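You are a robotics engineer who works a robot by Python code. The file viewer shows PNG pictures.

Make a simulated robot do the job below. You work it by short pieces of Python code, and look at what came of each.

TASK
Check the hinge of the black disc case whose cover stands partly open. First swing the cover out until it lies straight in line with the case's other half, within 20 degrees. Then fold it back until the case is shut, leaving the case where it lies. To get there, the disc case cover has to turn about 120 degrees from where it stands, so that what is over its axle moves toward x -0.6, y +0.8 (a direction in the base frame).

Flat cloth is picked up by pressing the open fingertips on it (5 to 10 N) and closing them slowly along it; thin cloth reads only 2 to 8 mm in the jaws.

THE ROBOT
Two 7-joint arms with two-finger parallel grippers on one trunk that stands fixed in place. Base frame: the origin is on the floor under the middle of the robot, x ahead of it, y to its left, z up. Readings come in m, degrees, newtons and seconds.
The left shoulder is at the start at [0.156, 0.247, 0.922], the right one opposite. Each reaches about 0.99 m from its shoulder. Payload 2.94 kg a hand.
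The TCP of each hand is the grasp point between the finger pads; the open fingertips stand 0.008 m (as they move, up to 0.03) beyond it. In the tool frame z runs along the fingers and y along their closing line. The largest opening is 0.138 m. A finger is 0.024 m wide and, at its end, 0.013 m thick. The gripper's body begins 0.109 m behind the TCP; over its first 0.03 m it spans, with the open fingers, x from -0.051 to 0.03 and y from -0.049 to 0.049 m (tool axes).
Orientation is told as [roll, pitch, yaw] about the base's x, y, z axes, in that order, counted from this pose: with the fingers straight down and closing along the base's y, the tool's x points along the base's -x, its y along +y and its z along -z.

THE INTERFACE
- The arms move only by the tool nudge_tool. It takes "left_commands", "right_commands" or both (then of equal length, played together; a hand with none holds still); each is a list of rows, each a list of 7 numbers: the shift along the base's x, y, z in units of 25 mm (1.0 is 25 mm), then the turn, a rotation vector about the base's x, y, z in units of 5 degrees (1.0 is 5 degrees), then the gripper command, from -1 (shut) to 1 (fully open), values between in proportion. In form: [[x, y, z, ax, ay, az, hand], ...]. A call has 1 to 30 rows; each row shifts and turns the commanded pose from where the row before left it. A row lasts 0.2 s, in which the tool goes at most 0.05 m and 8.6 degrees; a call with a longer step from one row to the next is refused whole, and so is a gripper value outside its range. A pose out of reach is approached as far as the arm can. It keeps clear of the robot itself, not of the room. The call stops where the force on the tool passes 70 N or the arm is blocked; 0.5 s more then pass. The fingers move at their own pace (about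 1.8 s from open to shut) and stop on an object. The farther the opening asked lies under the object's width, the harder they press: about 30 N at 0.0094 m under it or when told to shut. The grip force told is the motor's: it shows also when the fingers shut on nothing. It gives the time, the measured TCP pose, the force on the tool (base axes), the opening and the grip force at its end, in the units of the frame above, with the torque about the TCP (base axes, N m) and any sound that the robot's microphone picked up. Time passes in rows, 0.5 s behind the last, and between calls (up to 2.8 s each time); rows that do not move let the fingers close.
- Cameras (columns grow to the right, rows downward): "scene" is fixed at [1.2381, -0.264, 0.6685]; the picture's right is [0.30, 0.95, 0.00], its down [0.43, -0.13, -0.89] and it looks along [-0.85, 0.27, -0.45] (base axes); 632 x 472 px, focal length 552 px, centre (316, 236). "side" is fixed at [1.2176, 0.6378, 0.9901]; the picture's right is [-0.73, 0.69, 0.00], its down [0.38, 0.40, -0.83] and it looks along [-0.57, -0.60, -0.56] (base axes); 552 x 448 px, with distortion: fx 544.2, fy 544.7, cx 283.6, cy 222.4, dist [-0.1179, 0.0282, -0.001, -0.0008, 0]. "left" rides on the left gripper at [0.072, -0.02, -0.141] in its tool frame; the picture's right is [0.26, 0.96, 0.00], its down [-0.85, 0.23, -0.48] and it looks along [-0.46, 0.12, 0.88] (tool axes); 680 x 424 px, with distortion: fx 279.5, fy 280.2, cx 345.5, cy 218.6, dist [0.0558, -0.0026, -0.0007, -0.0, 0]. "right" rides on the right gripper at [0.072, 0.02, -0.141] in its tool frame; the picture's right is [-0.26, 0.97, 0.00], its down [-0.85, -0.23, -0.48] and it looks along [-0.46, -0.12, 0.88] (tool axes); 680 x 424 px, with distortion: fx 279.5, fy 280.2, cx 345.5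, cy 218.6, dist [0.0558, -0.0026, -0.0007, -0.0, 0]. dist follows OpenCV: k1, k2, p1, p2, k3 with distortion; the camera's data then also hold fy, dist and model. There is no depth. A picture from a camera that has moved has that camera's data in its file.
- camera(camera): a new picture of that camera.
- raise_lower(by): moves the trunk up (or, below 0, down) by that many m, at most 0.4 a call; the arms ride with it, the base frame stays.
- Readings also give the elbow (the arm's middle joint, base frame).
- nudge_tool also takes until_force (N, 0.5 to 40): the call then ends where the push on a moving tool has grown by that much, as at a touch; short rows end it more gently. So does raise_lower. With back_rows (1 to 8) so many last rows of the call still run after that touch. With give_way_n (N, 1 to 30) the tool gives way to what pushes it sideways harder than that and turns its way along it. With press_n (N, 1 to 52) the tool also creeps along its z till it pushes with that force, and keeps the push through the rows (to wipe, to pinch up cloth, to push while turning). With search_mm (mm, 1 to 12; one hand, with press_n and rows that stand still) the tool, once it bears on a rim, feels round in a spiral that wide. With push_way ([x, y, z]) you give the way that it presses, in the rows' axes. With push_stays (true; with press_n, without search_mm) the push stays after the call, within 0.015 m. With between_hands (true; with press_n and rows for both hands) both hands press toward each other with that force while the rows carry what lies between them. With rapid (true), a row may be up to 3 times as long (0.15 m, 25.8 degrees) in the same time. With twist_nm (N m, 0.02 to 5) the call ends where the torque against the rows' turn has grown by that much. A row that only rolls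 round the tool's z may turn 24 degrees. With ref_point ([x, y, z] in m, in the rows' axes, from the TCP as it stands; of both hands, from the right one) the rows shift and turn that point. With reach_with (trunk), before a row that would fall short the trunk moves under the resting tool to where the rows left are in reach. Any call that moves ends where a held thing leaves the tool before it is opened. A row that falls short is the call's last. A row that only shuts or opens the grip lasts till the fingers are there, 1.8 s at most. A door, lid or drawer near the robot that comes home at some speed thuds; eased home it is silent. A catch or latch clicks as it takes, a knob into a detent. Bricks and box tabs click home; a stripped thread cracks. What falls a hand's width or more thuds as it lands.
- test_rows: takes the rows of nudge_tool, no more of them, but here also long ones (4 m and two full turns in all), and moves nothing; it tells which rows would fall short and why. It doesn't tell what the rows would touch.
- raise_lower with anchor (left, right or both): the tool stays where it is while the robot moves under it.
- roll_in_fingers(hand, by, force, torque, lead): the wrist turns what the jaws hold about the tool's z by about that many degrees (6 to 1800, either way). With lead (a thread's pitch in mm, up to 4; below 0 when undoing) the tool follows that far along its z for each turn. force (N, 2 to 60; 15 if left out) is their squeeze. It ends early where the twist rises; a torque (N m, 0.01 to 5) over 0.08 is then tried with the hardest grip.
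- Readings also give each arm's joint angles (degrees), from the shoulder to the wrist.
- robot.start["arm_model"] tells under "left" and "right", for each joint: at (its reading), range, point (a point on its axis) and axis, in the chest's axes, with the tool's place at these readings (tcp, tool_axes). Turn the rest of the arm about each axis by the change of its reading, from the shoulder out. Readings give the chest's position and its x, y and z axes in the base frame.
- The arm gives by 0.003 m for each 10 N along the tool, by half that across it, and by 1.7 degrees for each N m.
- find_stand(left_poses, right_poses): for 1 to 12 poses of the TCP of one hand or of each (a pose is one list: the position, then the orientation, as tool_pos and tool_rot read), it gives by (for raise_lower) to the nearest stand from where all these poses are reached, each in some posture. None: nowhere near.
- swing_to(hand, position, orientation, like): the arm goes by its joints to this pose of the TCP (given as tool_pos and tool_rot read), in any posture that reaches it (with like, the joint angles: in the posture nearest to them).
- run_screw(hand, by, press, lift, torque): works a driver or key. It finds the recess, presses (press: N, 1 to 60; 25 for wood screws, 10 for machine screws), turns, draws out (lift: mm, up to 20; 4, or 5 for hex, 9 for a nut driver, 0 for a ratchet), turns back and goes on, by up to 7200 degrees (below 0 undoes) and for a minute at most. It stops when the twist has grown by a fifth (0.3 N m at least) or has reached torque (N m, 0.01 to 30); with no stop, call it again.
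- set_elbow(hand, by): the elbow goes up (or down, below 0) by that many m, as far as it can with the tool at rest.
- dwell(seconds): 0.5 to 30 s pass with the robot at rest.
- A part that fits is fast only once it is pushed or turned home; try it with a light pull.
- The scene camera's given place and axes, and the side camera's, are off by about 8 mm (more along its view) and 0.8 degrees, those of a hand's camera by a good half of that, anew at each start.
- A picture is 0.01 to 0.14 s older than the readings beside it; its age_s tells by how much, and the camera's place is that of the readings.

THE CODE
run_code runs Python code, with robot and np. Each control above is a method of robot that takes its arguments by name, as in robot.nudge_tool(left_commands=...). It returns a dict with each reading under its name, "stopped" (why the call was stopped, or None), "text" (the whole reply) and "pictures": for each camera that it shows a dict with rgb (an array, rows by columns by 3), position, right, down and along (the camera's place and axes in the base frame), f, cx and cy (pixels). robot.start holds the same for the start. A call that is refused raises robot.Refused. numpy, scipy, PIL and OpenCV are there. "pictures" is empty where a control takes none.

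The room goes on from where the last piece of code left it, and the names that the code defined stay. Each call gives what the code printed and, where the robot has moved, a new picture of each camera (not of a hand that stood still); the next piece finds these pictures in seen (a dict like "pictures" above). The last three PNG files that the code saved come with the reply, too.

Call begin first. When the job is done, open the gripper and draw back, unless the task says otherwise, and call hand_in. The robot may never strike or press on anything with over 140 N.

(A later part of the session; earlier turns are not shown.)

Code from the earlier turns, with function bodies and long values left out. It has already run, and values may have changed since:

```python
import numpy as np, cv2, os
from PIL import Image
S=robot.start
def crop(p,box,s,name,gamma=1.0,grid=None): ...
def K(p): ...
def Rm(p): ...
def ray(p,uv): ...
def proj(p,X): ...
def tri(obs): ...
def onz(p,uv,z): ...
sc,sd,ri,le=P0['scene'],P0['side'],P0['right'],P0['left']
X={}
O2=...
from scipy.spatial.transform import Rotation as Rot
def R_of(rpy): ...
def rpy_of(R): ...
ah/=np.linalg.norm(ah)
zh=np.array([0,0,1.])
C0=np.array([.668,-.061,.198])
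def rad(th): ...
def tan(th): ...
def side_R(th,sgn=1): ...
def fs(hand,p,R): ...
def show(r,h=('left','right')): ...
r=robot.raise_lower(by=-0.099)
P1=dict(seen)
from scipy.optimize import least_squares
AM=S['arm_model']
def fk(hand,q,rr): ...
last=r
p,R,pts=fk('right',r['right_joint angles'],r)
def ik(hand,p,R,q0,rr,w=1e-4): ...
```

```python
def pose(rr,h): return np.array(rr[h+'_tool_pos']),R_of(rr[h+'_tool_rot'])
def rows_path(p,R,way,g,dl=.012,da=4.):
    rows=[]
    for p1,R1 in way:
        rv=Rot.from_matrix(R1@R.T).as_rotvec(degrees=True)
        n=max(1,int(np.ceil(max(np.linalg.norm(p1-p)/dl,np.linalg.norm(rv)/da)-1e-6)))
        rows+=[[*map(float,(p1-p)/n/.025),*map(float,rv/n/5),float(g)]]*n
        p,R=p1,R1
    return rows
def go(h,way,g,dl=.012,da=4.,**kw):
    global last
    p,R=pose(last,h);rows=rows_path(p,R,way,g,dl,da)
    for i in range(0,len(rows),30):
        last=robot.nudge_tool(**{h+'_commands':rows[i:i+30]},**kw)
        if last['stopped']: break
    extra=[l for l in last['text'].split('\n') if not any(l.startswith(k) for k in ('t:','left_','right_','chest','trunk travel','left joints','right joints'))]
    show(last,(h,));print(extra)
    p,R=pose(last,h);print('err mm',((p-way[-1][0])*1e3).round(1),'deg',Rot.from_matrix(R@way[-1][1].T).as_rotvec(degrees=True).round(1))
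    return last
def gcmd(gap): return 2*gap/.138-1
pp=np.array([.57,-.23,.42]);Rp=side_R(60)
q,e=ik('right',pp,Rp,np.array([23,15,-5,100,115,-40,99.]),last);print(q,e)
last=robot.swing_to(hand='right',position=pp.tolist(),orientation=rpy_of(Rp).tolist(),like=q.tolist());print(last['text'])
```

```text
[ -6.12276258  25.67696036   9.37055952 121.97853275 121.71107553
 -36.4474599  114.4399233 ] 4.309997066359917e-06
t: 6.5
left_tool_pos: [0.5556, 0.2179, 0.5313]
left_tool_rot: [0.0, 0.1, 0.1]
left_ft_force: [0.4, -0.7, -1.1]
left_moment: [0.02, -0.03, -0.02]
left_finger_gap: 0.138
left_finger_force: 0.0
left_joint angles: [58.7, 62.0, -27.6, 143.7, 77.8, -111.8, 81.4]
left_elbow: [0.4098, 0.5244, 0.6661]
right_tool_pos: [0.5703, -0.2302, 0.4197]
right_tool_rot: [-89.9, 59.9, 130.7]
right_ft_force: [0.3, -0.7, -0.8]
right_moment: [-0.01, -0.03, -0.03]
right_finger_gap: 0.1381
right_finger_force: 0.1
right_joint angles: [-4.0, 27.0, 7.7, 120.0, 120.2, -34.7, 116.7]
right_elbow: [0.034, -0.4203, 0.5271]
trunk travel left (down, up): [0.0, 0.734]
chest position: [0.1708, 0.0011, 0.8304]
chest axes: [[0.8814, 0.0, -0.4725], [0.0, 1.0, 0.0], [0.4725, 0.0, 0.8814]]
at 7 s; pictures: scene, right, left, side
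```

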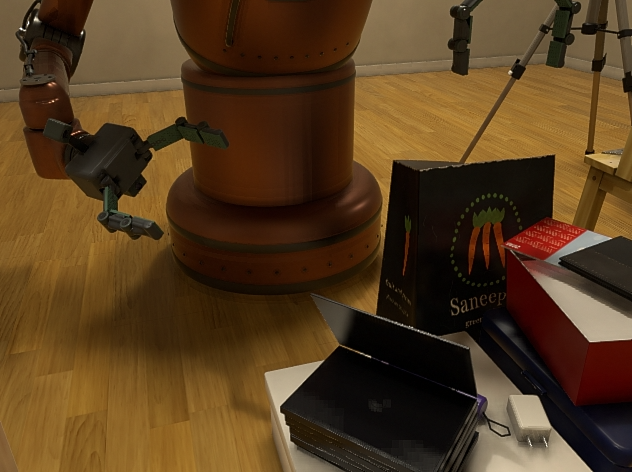

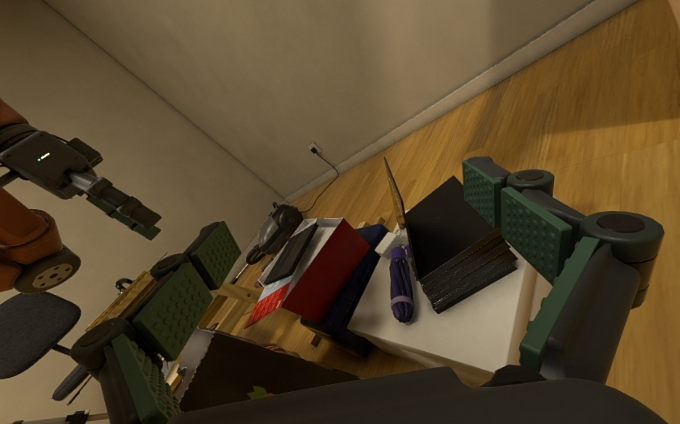

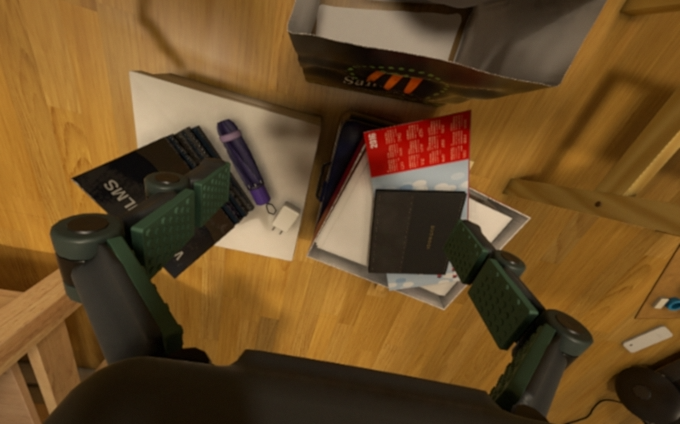

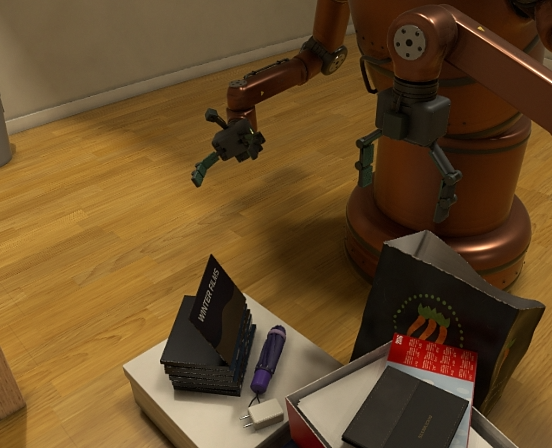

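```python
P2=dict(seen)
go('right',[(C0+.11*rad(60)-.09*ah,side_R(60))],gcmd(.03))
P3={k:robot.camera(camera=k)['pictures'][k] for k in ('right','scene','side')}
crop(P3['right'],(240,120,560,400),4,'a.png',.55,20)
crop(P2['right'],(340,140,540,330),5,'b.png',.55,20)
```

```text
t 9.9 stopped None
right [0.6368, -0.1607, 0.295] [-89.9, 60.1, 130.7] F [0.0, 1.1, 0.1] M [-0.02, -0.01, 0.03] gap 0.03 0.1 q [12.1, 14.8, 3.6, 93.3, 118.7, -41.4, 100.8] el [0.1233, -0.3417, 0.4577]
[0.1708, 0.0012, 0.8303] [[0.8813, -0.0001, -0.4725], [0.0, 1.0, -0.0001], [0.4725, 0.0001, 0.8813]] [0.0, 0.734]
[]
err mm [1.  0.7 1.7] deg [-0.1 -0.  -0.2]
at 10 s; pictures: scene, right, side, a.png, b.png
```

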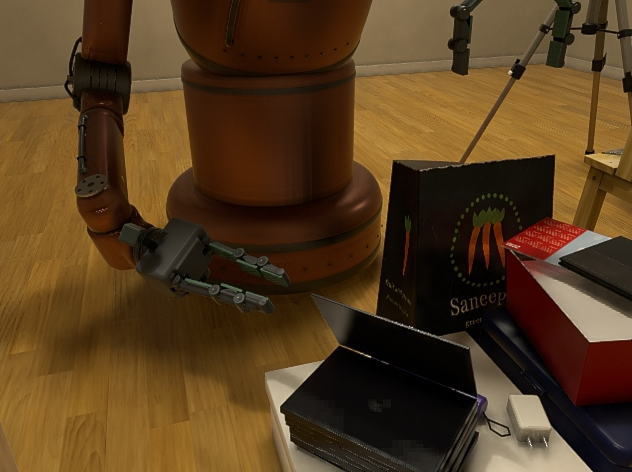

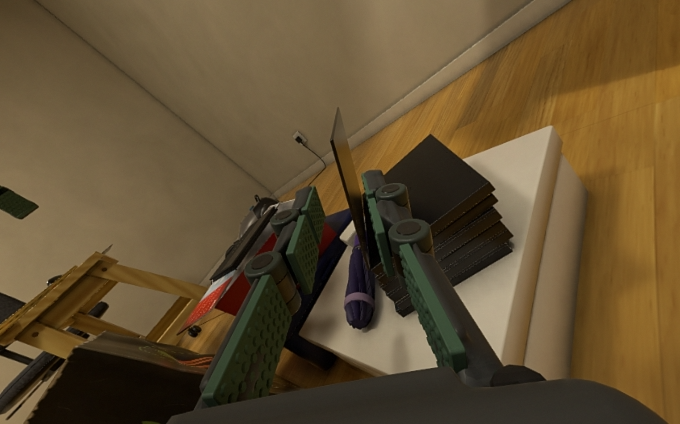

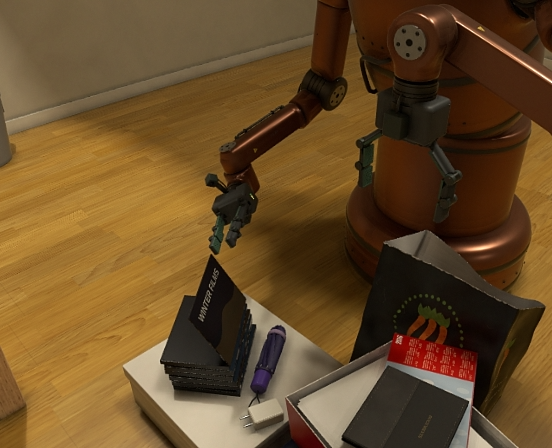

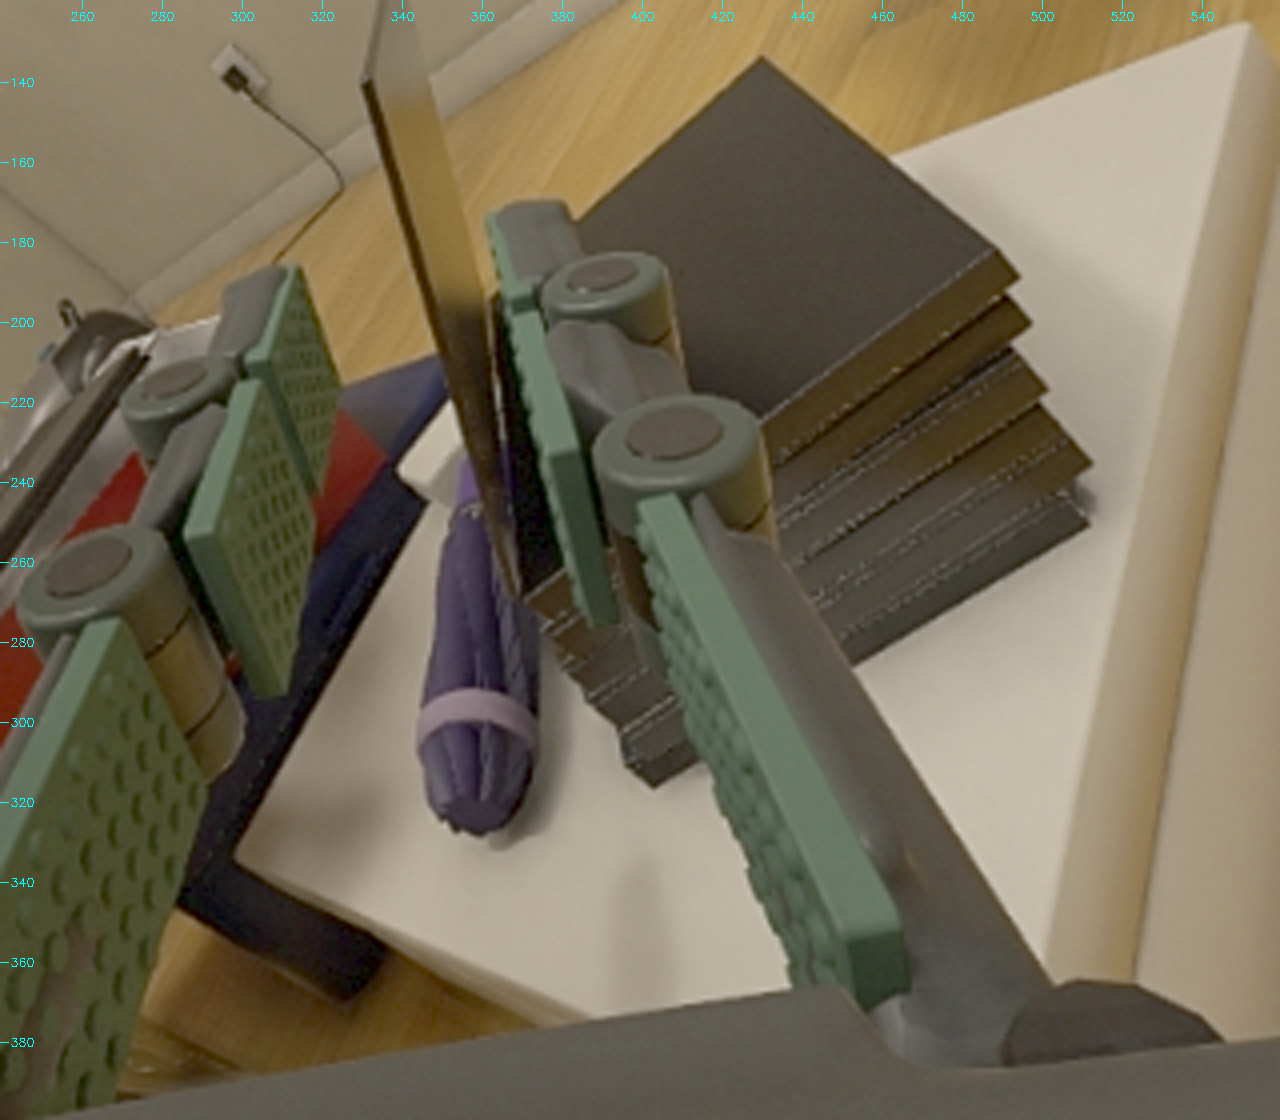

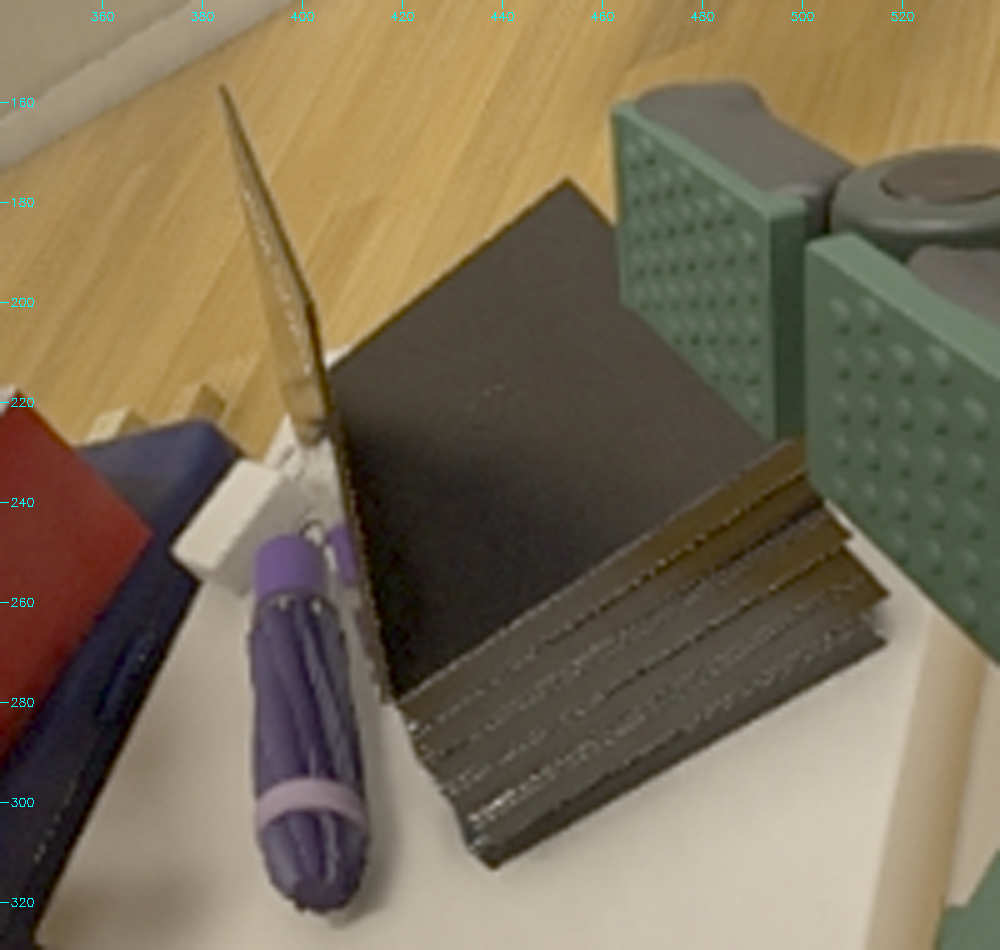

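```python
r2,r3,r1=P2['right'],P3['right'],P1['right'];l1=P1['left']
OB=[('scene',sc,'A',(310.5,293)),('side',sd,'A',(210.5,253.5)),('right',ri,'A',(448,275.5)),('right',r3,'A',(331,140)),('right',r2,'A',(401.5,200)),('left',l1,'A',(72,177)),
('scene',sc,'B',(468.5,348)),('side',sd,'B',(188.5,318.5)),('right',ri,'B',(528,325)),('left',le,'B',(209,303)),('right',r2,'B',(384,156.5)),('right',r3,'B',(337.5,107)),('left',l1,'B',(175,278)),
('scene',sc,'C',(339,345.5)),('right',ri,'C',(451.5,211)),('right',r3,'C',(370.5,269)),('right',r2,'C',(418.5,280.5)),
('scene',sc,'D',(476,398)),('side',sd,'D',(229,365.5)),
('scene',sc,'E',(280,406)),('side',sd,'E',(184.5,294.5)),('right',ri,'E',(404,258)),('right',r3,'E',(488,182)),
('side',sd,'F',(160,360)),('right',ri,'F',(470.5,299)),('right',r2,'F',(453,175)),('right',r3,'F',(430,133.5))]
nm={id(sc):'scene',id(sd):'side',id(ri):'right',id(le):'left'}
FREE=['bagFL','bagFR','red1','cal','w1','w2','w3']
for k in FREE:
    for p,uv in O2[k]: OB.append((nm[id(p)],p,k,uv))
OB+=[('right',r3,'w3',(551.5,125)),('right',r3,'w2',(298,334)),('right',r2,'w2',(347,329))]
CAMS=['scene','side','right','left']
def adj(p,d):
    R=Rm(p);q=dict(p);q['position']=np.array(p['position'])+R.T@d[:3]
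    Rn=Rot.from_rotvec(d[3:]).as_matrix()@R;q['right'],q['down'],q['along']=Rn;return q
def model(m):
    c=m[:3];a=np.array([np.cos(m[3]),np.sin(m[3]),0]);u=np.array([a[1],-a[0],0]);L,W,th=m[4:7]
    rd=np.cos(th)*u+np.sin(th)*zh
    return dict(C=c,D=c+L*a,E=c+W*u,F=c+L*a+W*u,A=c+m[7]*rd,B=c+L*a+m[7]*rd)
def res(x):
    M=model(x[:8]);D={c:x[8+6*i:14+6*i] for i,c in enumerate(CAMS)}
    for i,k in enumerate(FREE):M[k]=x[32+3*i:35+3*i]
    o=[]
    for c,p,k,uv in OB:o+=list((proj(adj(p,D[c]),M[k])[0]-uv)/(1.5 if k in FREE else .8))
    for c in CAMS:
        s=1 if c in('scene','side') else .55
        o+=list(D[c][:3]/(.006*s))+list(D[c][3:]/(np.radians(.6)*s))
    return np.array(o)
x0=np.r_[C0,np.radians(41),.19,.135,np.radians(60),.135,np.zeros(24),np.concatenate([X[k] for k in FREE])]
s=least_squares(res,x0,loss='soft_l1');x=s.x
cov=np.linalg.inv(s.jac.T@s.jac)
print(x[:3].round(4),np.degrees(x[3]),x[4:6],np.degrees(x[6]),x[7],np.sqrt(np.diag(cov))[:8].round(4))
DC={c:x[8+6*i:14+6*i] for i,c in enumerate(CAMS)}
for c in CAMS:print(c,(DC[c][:3]*1e3).round(1),np.degrees(DC[c][3:]).round(2))
print(np.abs(res(x)[:2*len(OB)]).round(1))
print({k:x[32+3*i:35+3*i].round(3) for i,k in enumerate(FREE)})
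p,R=pose(last,'right')
for sy in(1,-1):
  for zt in (.02,.025,.03): print(sy,zt,proj(adj(r3,DC['right']),p+R@[.012,sy*.015,zt]).round(1))
```

```text
[ 0.6649 -0.0624  0.1975] 40.305008551815035 [0.18753763 0.13343944] 60.9109007739266 0.13467975561533063 [0.0025 0.002  0.0031 0.0045 0.0013 0.0012 0.0061 0.0012]
scene [ 2.2  2.1 11.7] [-0.    0.88 -0.21]
side [-1.1 -3.1  4.8] [ 0.06 -0.3  -0.2 ]
right [6.3 0.3 3.1] [0.   0.09 0.05]
left [  0.1  -1.4 -14.4] [ 0.33  0.11 -0.39]
[0.6 0.5 0.2 0.9 2.  0.3 0.7 0.2 1.4 0.5 0.5 1.  0.1 0.4 0.1 0.9 1.4 1.1
 2.1 1.1 0.7 0.2 1.4 0.7 2.1 0.4 0.1 0.2 0.  1.4 0.4 0.4 1.  1.2 0.2 0.5
 0.4 0.2 0.3 0.2 0.1 0.7 0.3 0.8 0.  0.1 0.4 0.6 0.2 0.  1.2 0.7 0.9 0.4
 0.  0.3 0.3 0.5 0.3 0.  0.3 0.5 0.4 0.2 0.5 0.2 0.3 0.  0.2 0.3 0.1 0.6
 2.1 0.  0.1 0.3 0.9 0.9 0.5 0.4 0.8 0.2 1.4 0.9 0.7 0.3 0.5 0.5 0.4 0.
 0.9 0.2 0.3 0.3 0.2 0.5 0.7 0.8]
{'bagFL': array([0.466, 0.139, 0.358]), 'bagFR': array([0.443, 0.421, 0.346]), 'red1': array([0.807, 0.21 , 0.244]), 'cal': array([0.557, 0.249, 0.248]), 'w1': array([ 0.593, -0.156,  0.118]), 'w2': array([0.591, 0.179, 0.117]), 'w3': array([ 0.929, -0.153,  0.117])}
1 0.02 [[358.4 174.4]]
1 0.025 [[358.1 171.7]]
1 0.03 [[357.9 169. ]]
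-1 0.02 [[311.2 186.4]]
-1 0.025 [[312.  183.5]]
-1 0.03 [[312.9 180.6]]
at 10 s; pictures: none, as the robot has not moved
```

```python
p3,R3=pose(last,'right');p2,R2=np.array([0.5703,-0.2302,0.4197]),R_of([-89.9,59.9,130.7])
crop(r2,(180,200,280,300),8,'a.png',.5,10)
crop(P3['scene'],(200,230,330,330),8,'b.png',.5,10)
def res2(x):
    o=res(x[:-2]);zt,zo=x[-2:];d=x[20:26]
    e=list((proj(adj(r3,d),p3+R3@[.012,.015,zt])[0]-(361,173.5))/.8)+list((proj(adj(r3,d),p3+R3@[.012,-.015,zt])[0]-(314.5,186))/.8)
    e+=list((proj(adj(r2,d),p2+R2@[.012,.069,zo])[0]-(462.3,160.3))/1.)+[(zo-.008)/.002]
    return np.r_[o,e]
s=least_squares(res2,np.r_[x,.02,.008],loss='soft_l1');x2=s.x
cov=np.linalg.inv(s.jac.T@s.jac)
print(x2[:3].round(4),np.degrees(x2[3]),x2[4:6],np.degrees(x2[6]),x2[7],np.sqrt(np.diag(cov))[:8].round(4),x2[-2:],res2(x2)[-7:].round(1))
DC={c:x2[8+6*i:14+6*i] for i,c in enumerate(CAMS)}
for c in CAMS:print(c,(DC[c][:3]*1e3).round(1),np.degrees(DC[c][3:]).round(2))
for sy in(1,-1):
  for sx in (1,-1): print(sy,sx,proj(adj(sc,DC['scene']),p3+R3@[sx*.012,sy*.015,x2[-2]]).round(1))
```

```text
[ 0.6639 -0.0629  0.1994] 40.232193437561186 [0.18677329 0.13257044] 60.96179449798458 0.1338286827911935 [0.0012 0.0015 0.0013 0.0043 0.0014 0.0012 0.0063 0.0012] [0.02145031 0.0041083 ] [ 0.6  0.2 -0.3 -0.4 -1.1  0.1 -1.9]
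scene [ 1.6  1.  15. ] [-0.02  0.86 -0.28]
side [-1.4 -3.6  8.3] [ 0.01 -0.34 -0.25]
right [3.7 0.1 3.9] [ 0.   -0.15  0.03]
left [ -0.3  -1.8 -14.5] [ 0.32  0.17 -0.43]
1 1 [[263.2 295.8]]
1 -1 [[270.  305.5]]
-1 1 [[275.5 275.8]]
-1 -1 [[281.8 285.8]]
at 10 s; pictures: a.png, b.png
```

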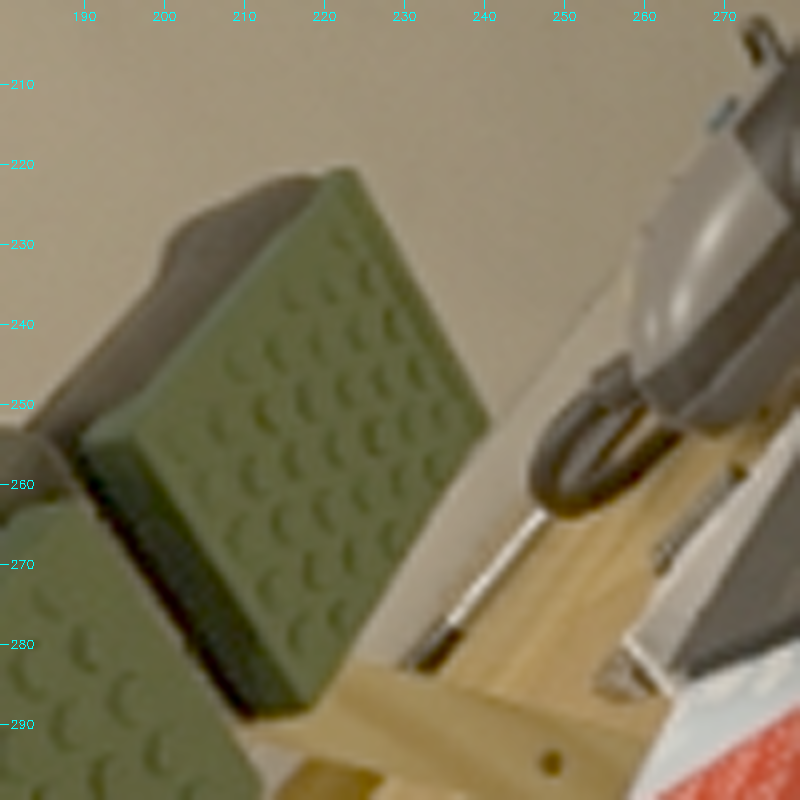

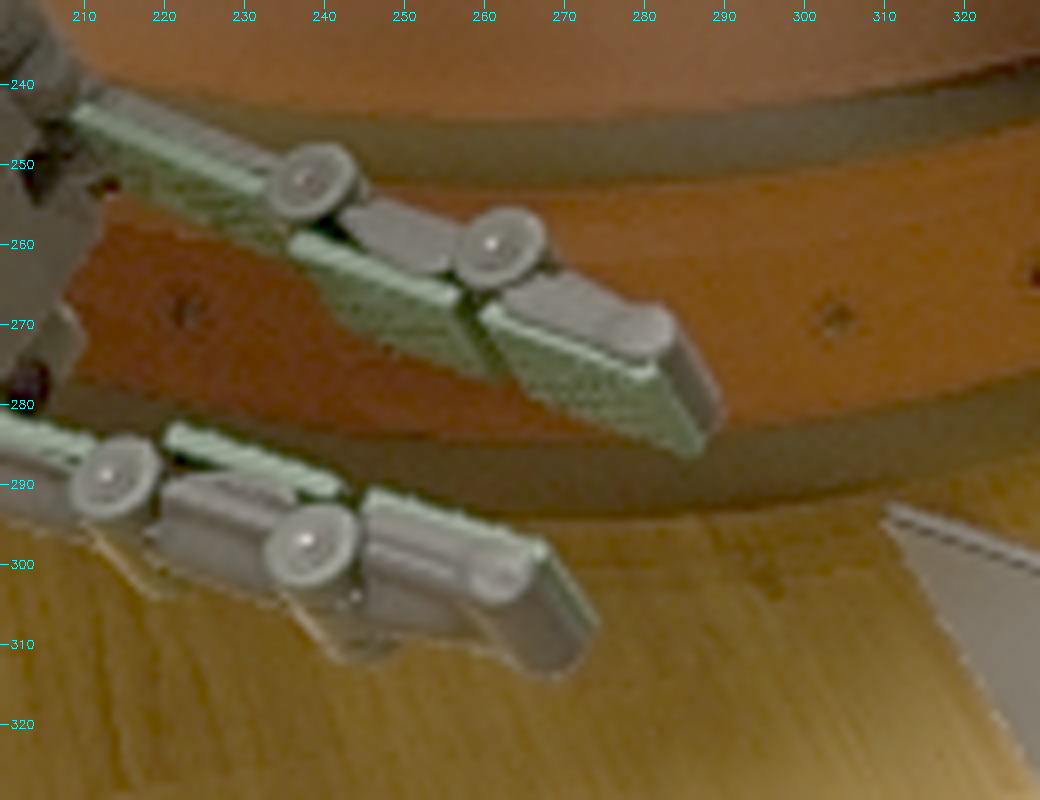

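```python
C0=np.array([.6648,-.0628,.1992]);yaw=np.radians(40.3)
ah=np.array([np.cos(yaw),np.sin(yaw),0]);uh=np.array([ah[1],-ah[0],0])
RR=.115;AA=.065
def cage(t,off=0.,a=None,rr=None): return (C0+(RR if rr is None else rr)*rad(t)+(AA if a is None else a)*ah+off*tan(t),side_R(t))
p,R=pose(last,'right')
way=[cage(61,a=-.06),cage(61)]+[cage(t) for t in (80,100,120,140,160,182,160,140,120,100,80,60,40,20,10)]
rows=rows_path(p,R,way,-.5,1,90);print(len(rows));print(robot.test_rows(right_commands=rows)['text'])
go('right',[cage(61,.001,a=-.06),cage(61,.001,a=-.01)],gcmd(.03),dl=.006)
pr=robot.camera(camera='right')['pictures']['right'];crop(pr,(240,60,560,380),3,'a.png',.55,20)
```

```text
17
every row is in reach
t 13.0 stopped None
right [0.6922, -0.1119, 0.2979] [-90.1, 61.1, 130.7] F [0.2, -0.2, -0.1] M [-0.01, -0.04, 0.01] gap 0.03 0.0 q [19.8, 12.9, 0.0, 89.5, 114.7, -36.2, 102.1] el [0.1765, -0.3237, 0.4515]
[0.1709, 0.0012, 0.8303] [[0.8813, -0.0001, -0.4726], [0.0, 1.0, -0.0002], [0.4726, 0.0001, 0.8813]] [0.0, 0.734]
[]
err mm [-0.5 -0.8 -2.4] deg [-0.  -0.1  0.5]
at 13 s; pictures: scene, right, side, a.png
```

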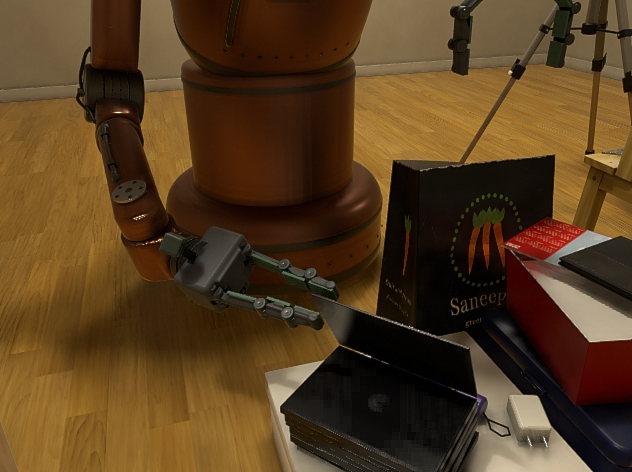

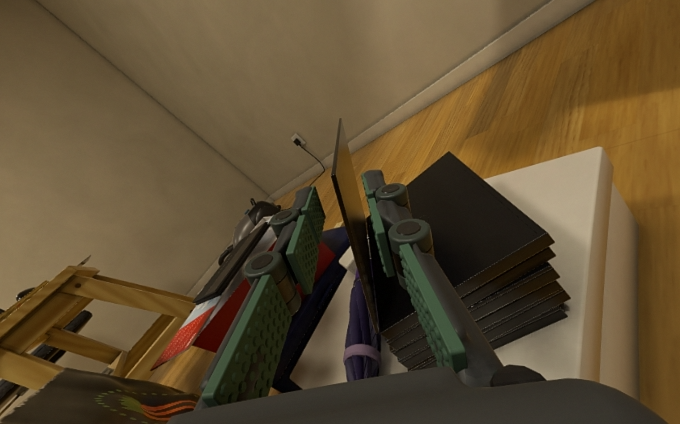

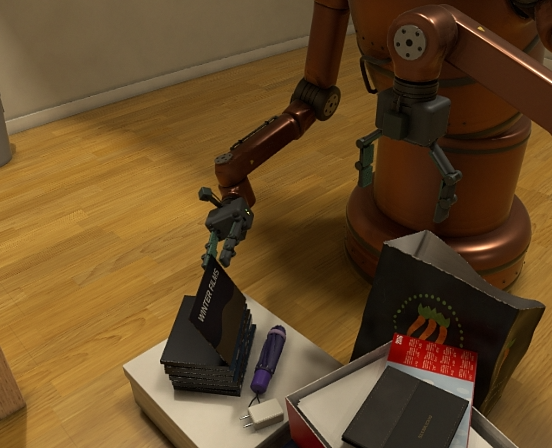

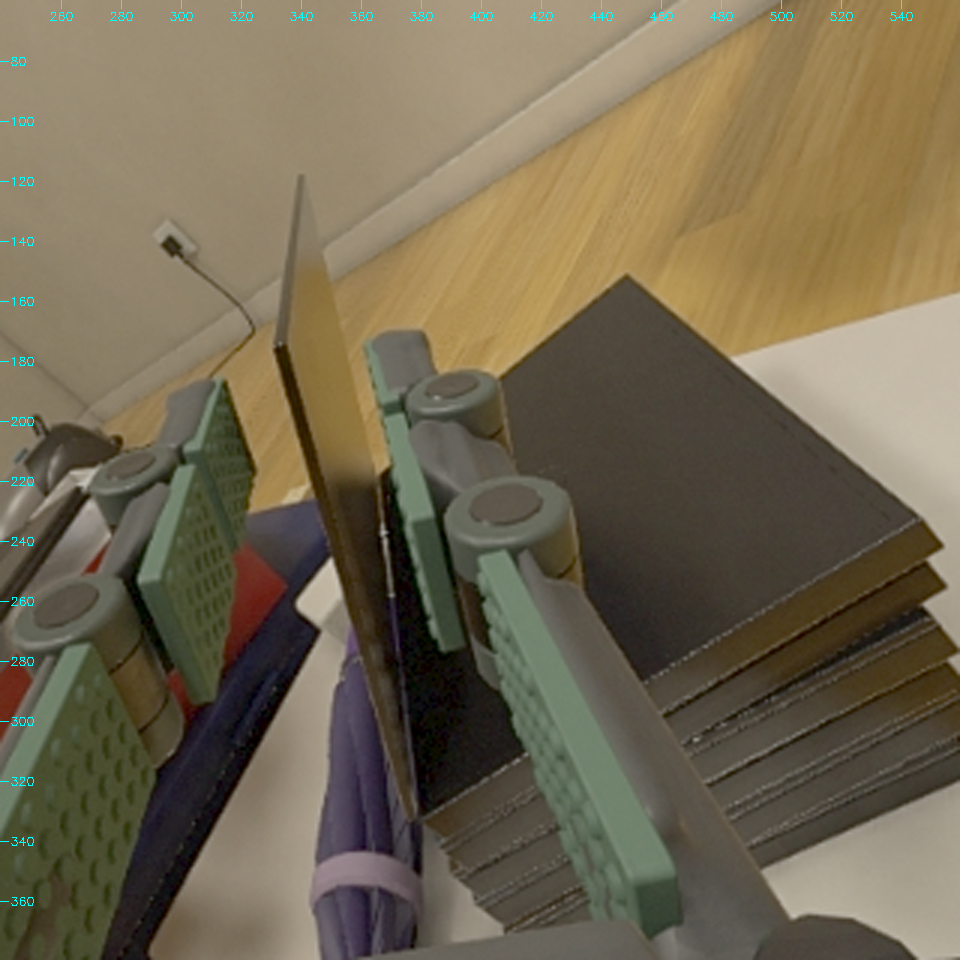

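```python
CMD={'right':pose(last,'right')}
CMD['right']=(CMD['right'][0]+[-.0005,0,.0008],Rot.from_rotvec([0,0,-.3],degrees=True).as_matrix()@CMD['right'][1])
def go(h,way,g,dl=.012,da=4.,**kw):
    global last
    p,R=CMD[h];rows=rows_path(p,R,way,g,dl,da)
    CMD[h]=way[-1]
    for i in range(0,len(rows),30):
        last=robot.nudge_tool(**{h+'_commands':rows[i:i+30]},**kw)
        if last['stopped']: CMD[h]=pose(last,h);break
    extra=[l for l in last['text'].split('\n') if not any(l.startswith(k) for k in ('t:','left_','right_','chest','trunk travel','left joints','right joints'))]
    show(last,(h,));print(extra)
    p,R=pose(last,h);print('err mm',((p-way[-1][0])*1e3).round(1),'deg',Rot.from_matrix(R@way[-1][1].T).as_rotvec(degrees=True).round(1))
    return last
def cam(k): return robot.camera(camera=k)['pictures'][k]
def overlay(p,c,th,box,s,name,gamma=.55):
    M=model(np.r_[x2[:6],np.radians(th),x2[7]]);q=adj(p,DC[c])
    crop(p,box,s,name,gamma,20);im=np.array(Image.open(name))
    for k,v in M.items():
        uv=(proj(q,v)[0]-box[:2]+.5)*s;cv2.circle(im,tuple(map(int,uv)),5,(255,0,0),1)
    Image.fromarray(im).save(name)
go('right',[cage(61,.001)],gcmd(.03),dl=.006)
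go('right',[cage(61,.001)]*3,gcmd(.016))
go('right',[cage(t) for t in np.arange(62,78.1,1)],gcmd(.016))
overlay(cam('scene'),'scene',75,(250,250,570,472),4,'a.png');overlay(cam('side'),'side',75,(110,215,330,428),5,'b.png')
```

```text
t 16.8 stopped None
right [0.749, -0.0639, 0.3014] [-89.8, 61.2, 130.8] F [0.5, -0.4, 0.0] M [-0.01, -0.03, 0.01] gap 0.03 0.1 q [28.4, 10.3, -2.4, 82.9, 111.7, -32.2, 103.0] el [0.2338, -0.2974, 0.4483]
[0.1723, 0.0001, 0.8308] [[0.8797, -0.0001, -0.4756], [0.0, 1.0, -0.0002], [0.4756, 0.0002, 0.8797]] [0.0, 0.734]
[]
err mm [-0.9 -1.3  1.1] deg [-0.2 -0.1  0.3]
t 18.3 stopped None
right [0.7495, -0.0637, 0.3017] [-89.8, 61.2, 130.9] F [0.3, 0.2, -0.1] M [0.0, 0.02, 0.02] gap 0.016 0.3 q [28.7, 10.3, -2.4, 82.4, 111.6, -32.2, 103.1] el [0.2324, -0.2946, 0.448]
[0.1707, 0.0007, 0.8307] [[0.8813, -0.0001, -0.4726], [0.0, 1.0, -0.0002], [0.4726, 0.0002, 0.8813]] [0.0, 0.734]
[]
err mm [-0.4 -1.1  1.4] deg [-0.2 -0.1  0.4]
t 22.1 stopped None
right [0.7286, -0.0382, 0.312] [-89.8, 78.0, 130.8] F [-0.5, 0.5, 0.3] M [0.03, -0.04, 0.01] gap 0.016 0.1 q [25.4, 7.5, -4.2, 88.1, 105.7, -29.8, 89.9] el [0.2085, -0.2789, 0.4425]
[0.1706, 0.0007, 0.8307] [[0.8813, -0.0001, -0.4726], [0.0, 1.0, -0.0003], [0.4726, 0.0002, 0.8813]] [0.0, 0.734]
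[]
err mm [-1.2  0.8  0.3] deg [-0.   0.   0.3]
at 22 s; pictures: scene, right, side, a.png, b.png
```

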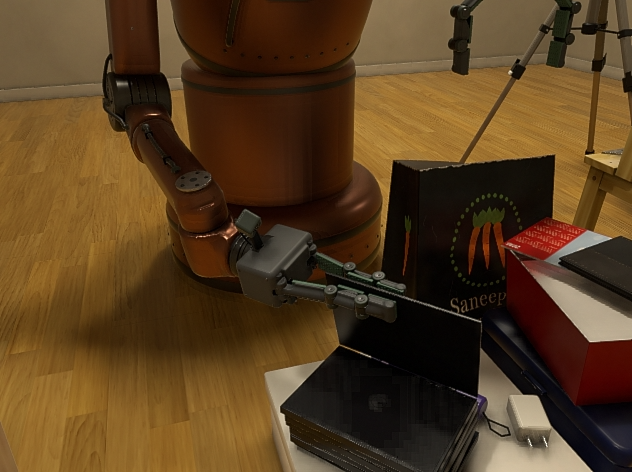

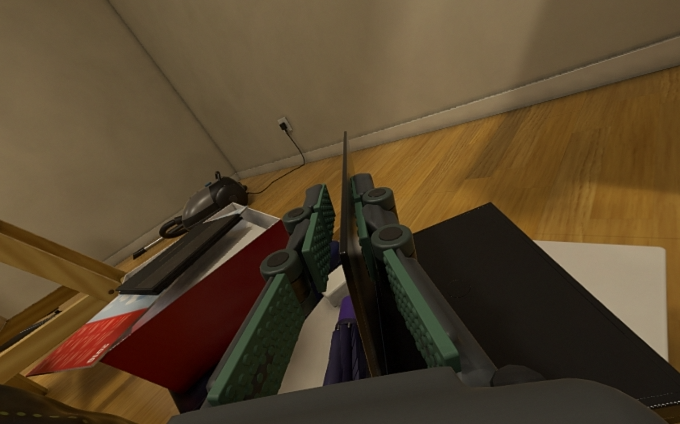

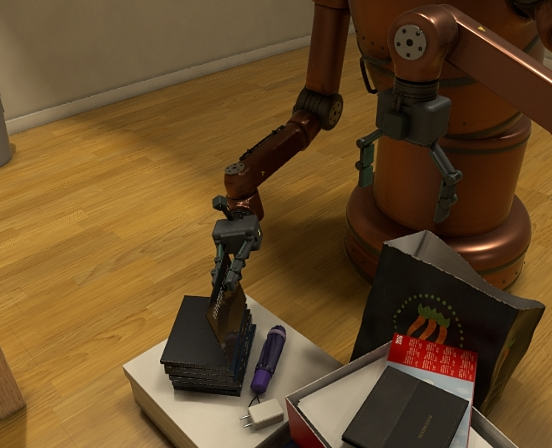

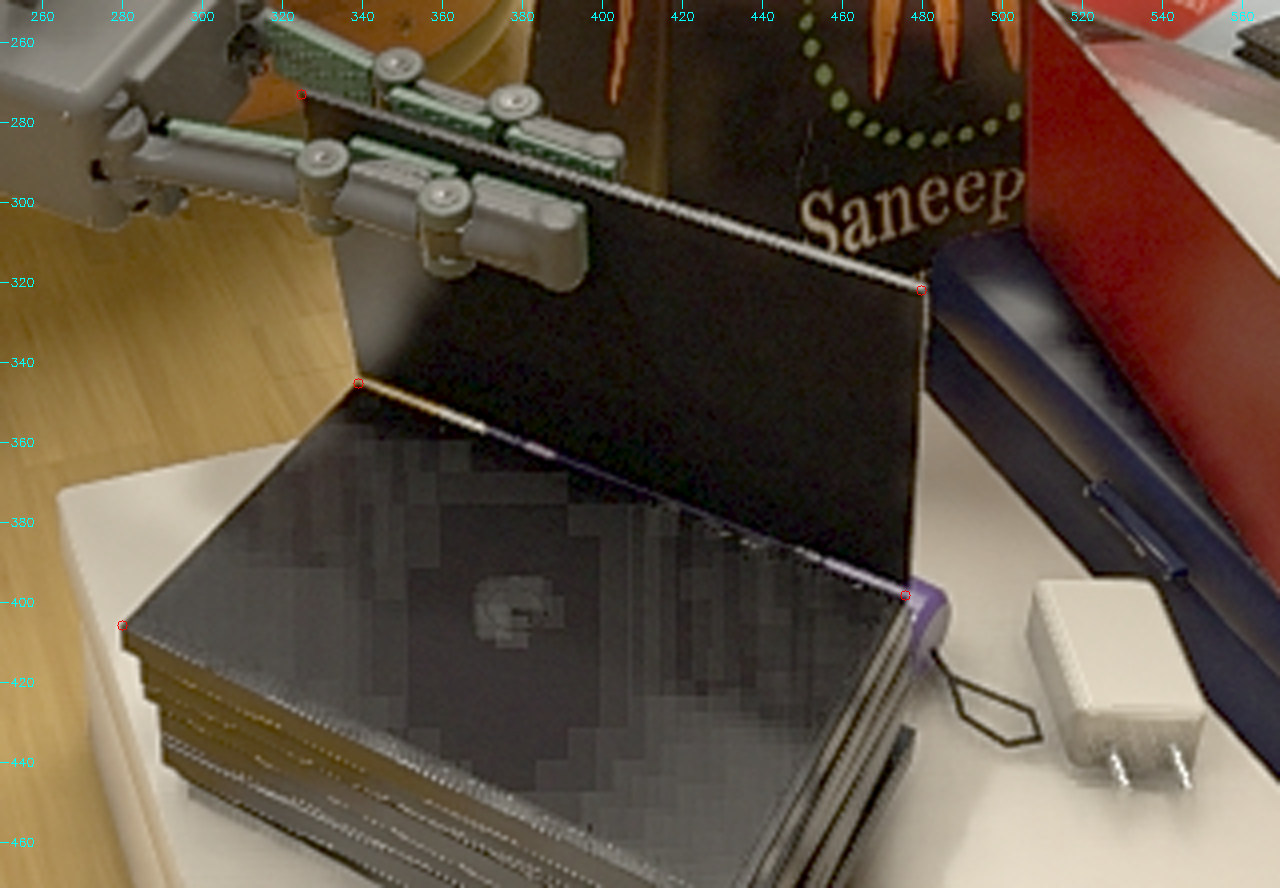

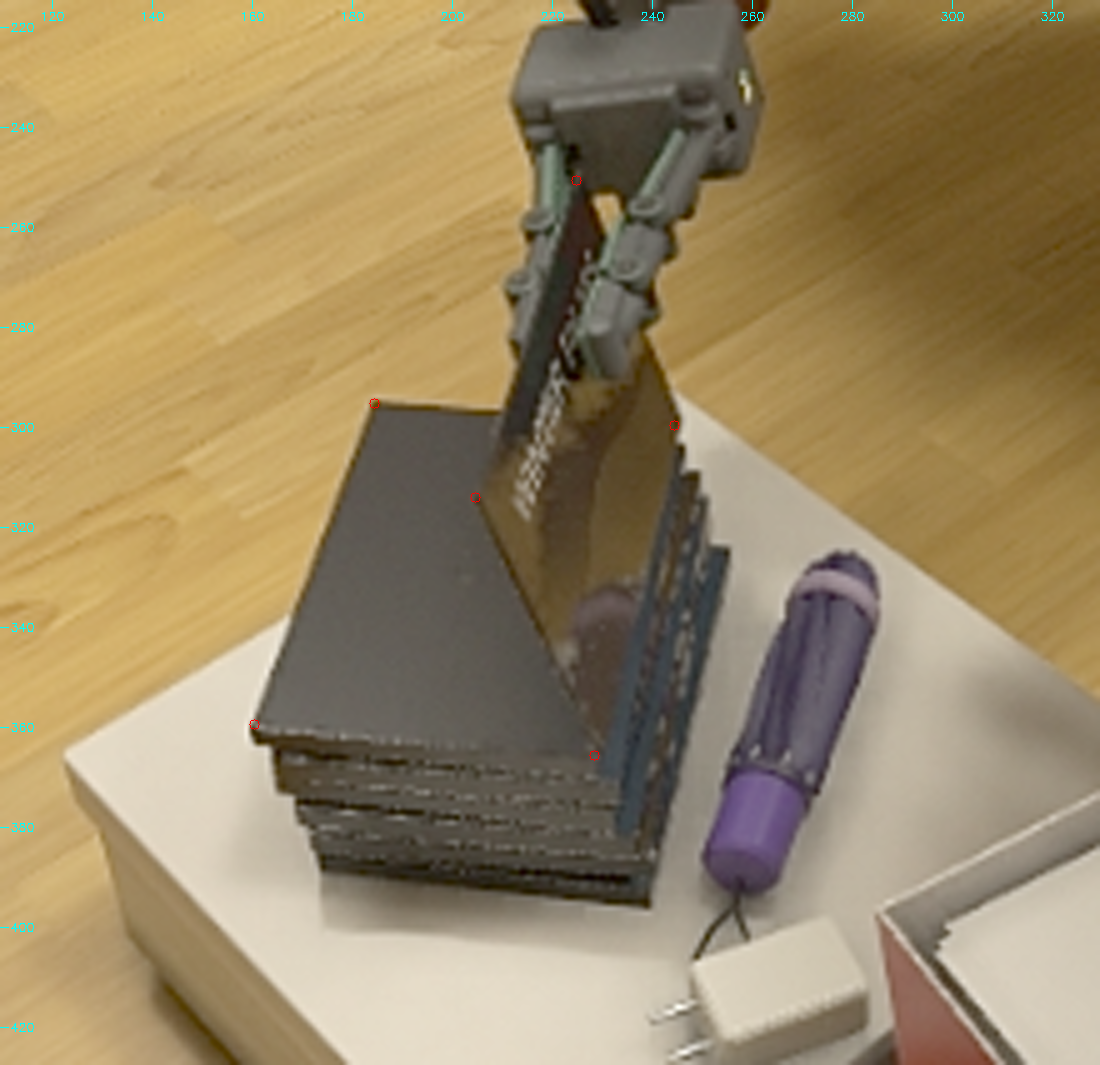

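```python
go('right',[cage(t) for t in np.arange(79.5,123.1,1.5)],gcmd(.016))
overlay(cam('scene'),'scene',120,(250,220,570,472),3,'a.png');overlay(cam('side'),'side',120,(130,215,350,428),4,'b.png')
```

```text
t 28.6 stopped None
right [0.6743, 0.0262, 0.2962] [89.6, 57.3, -50.1] F [0.3, -0.2, 0.4] M [0.0, 0.02, -0.03] gap 0.016 0.1 q [19.3, -3.1, -4.4, 89.9, 99.4, -31.4, 39.7] el [0.1614, -0.2178, 0.4468]
[0.1706, 0.0008, 0.8307] [[0.8813, -0.0002, -0.4726], [0.0, 1.0, -0.0003], [0.4726, 0.0003, 0.8813]] [0.0, 0.734]
[]
err mm [ 0.4 -0.8  0.6] deg [ 0.1  0.4 -0.1]
at 29 s; pictures: scene, right, side, a.png, b.png
```

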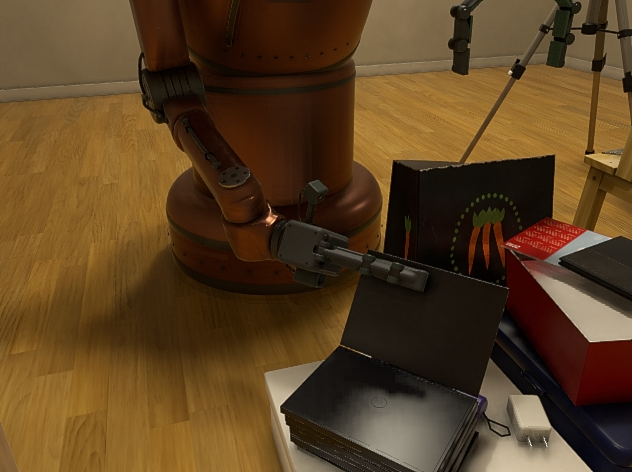

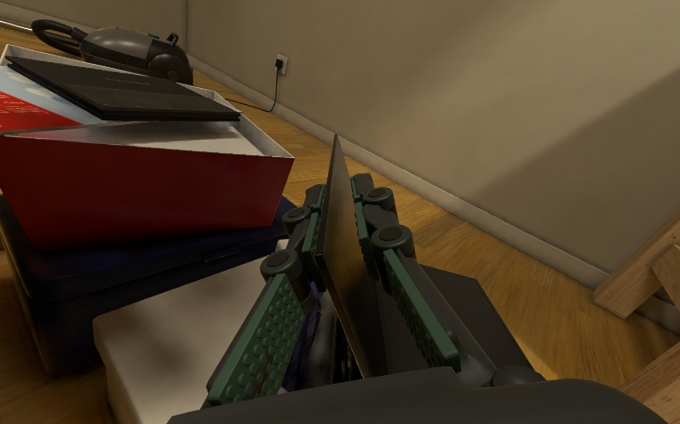

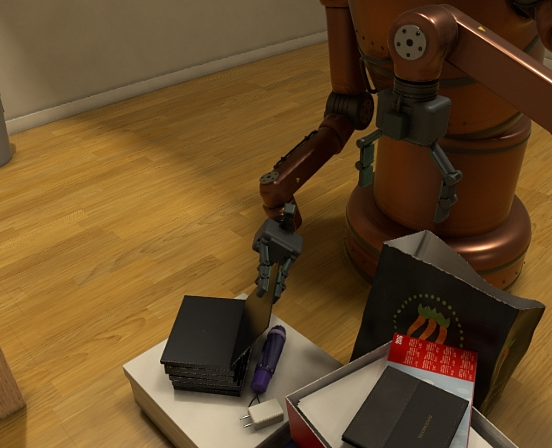

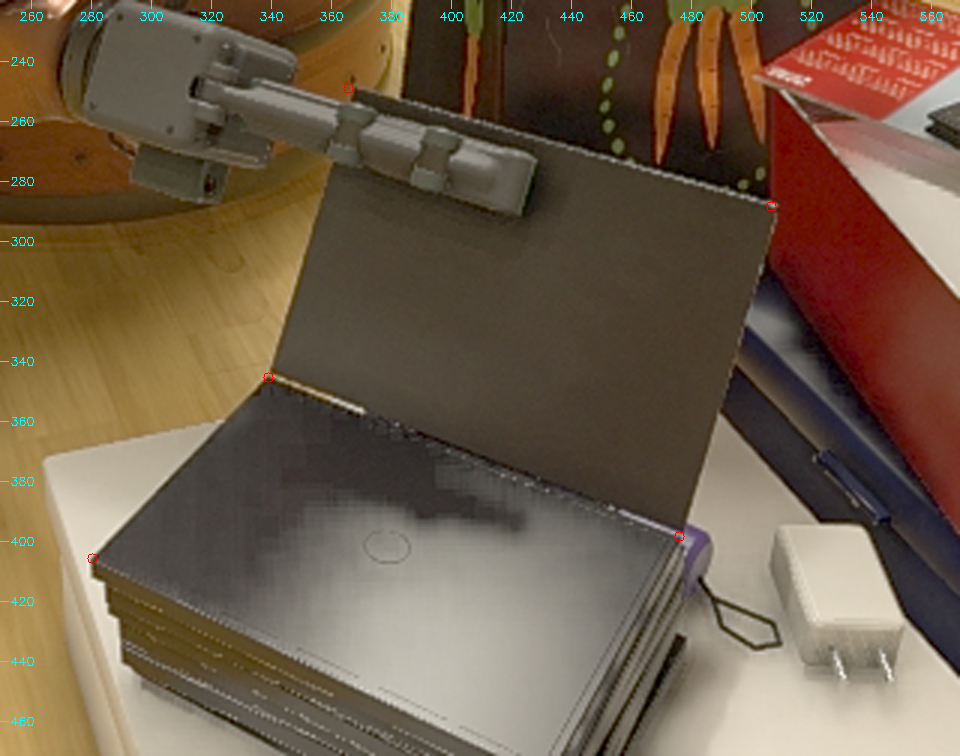

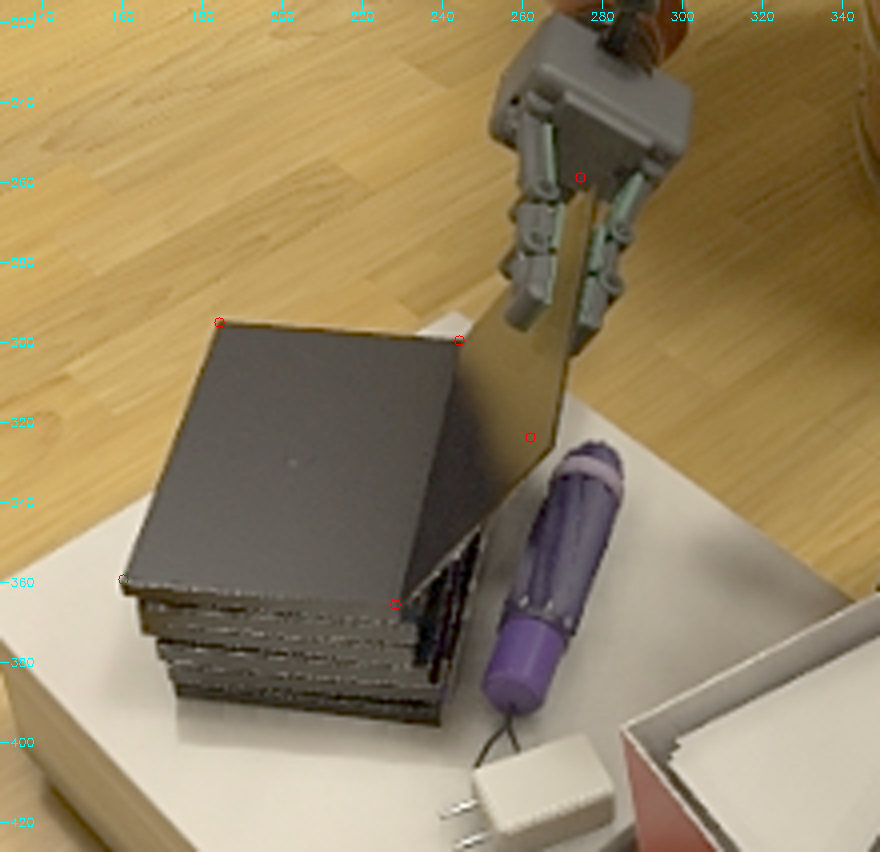

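```python
go('right',[cage(t) for t in np.arange(124.5,159.1,1.5)],gcmd(.016))
overlay(cam('scene'),'scene',162,(250,220,570,472),3,'a.png');overlay(cam('side'),'side',162,(130,215,350,428),4,'b.png')
```

```text
t 33.8 stopped None
right [0.6428, 0.0607, 0.2395] [89.8, 21.4, -49.9] F [1.1, -0.7, -0.5] M [0.04, -0.01, 0.0] gap 0.016 0.1 q [21.1, -5.2, -3.4, 76.1, 115.2, -35.0, -17.3] el [0.1743, -0.2035, 0.4446]
[0.1706, 0.0008, 0.8308] [[0.8813, -0.0002, -0.4725], [0.0, 1.0, -0.0004], [0.4725, 0.0004, 0.8813]] [0.0, 0.734]
[]
err mm [-2.1 -0.4 -0.9] deg [ 0.2  0.4 -0.1]
at 34 s; pictures: scene, right, side, a.png, b.png
```

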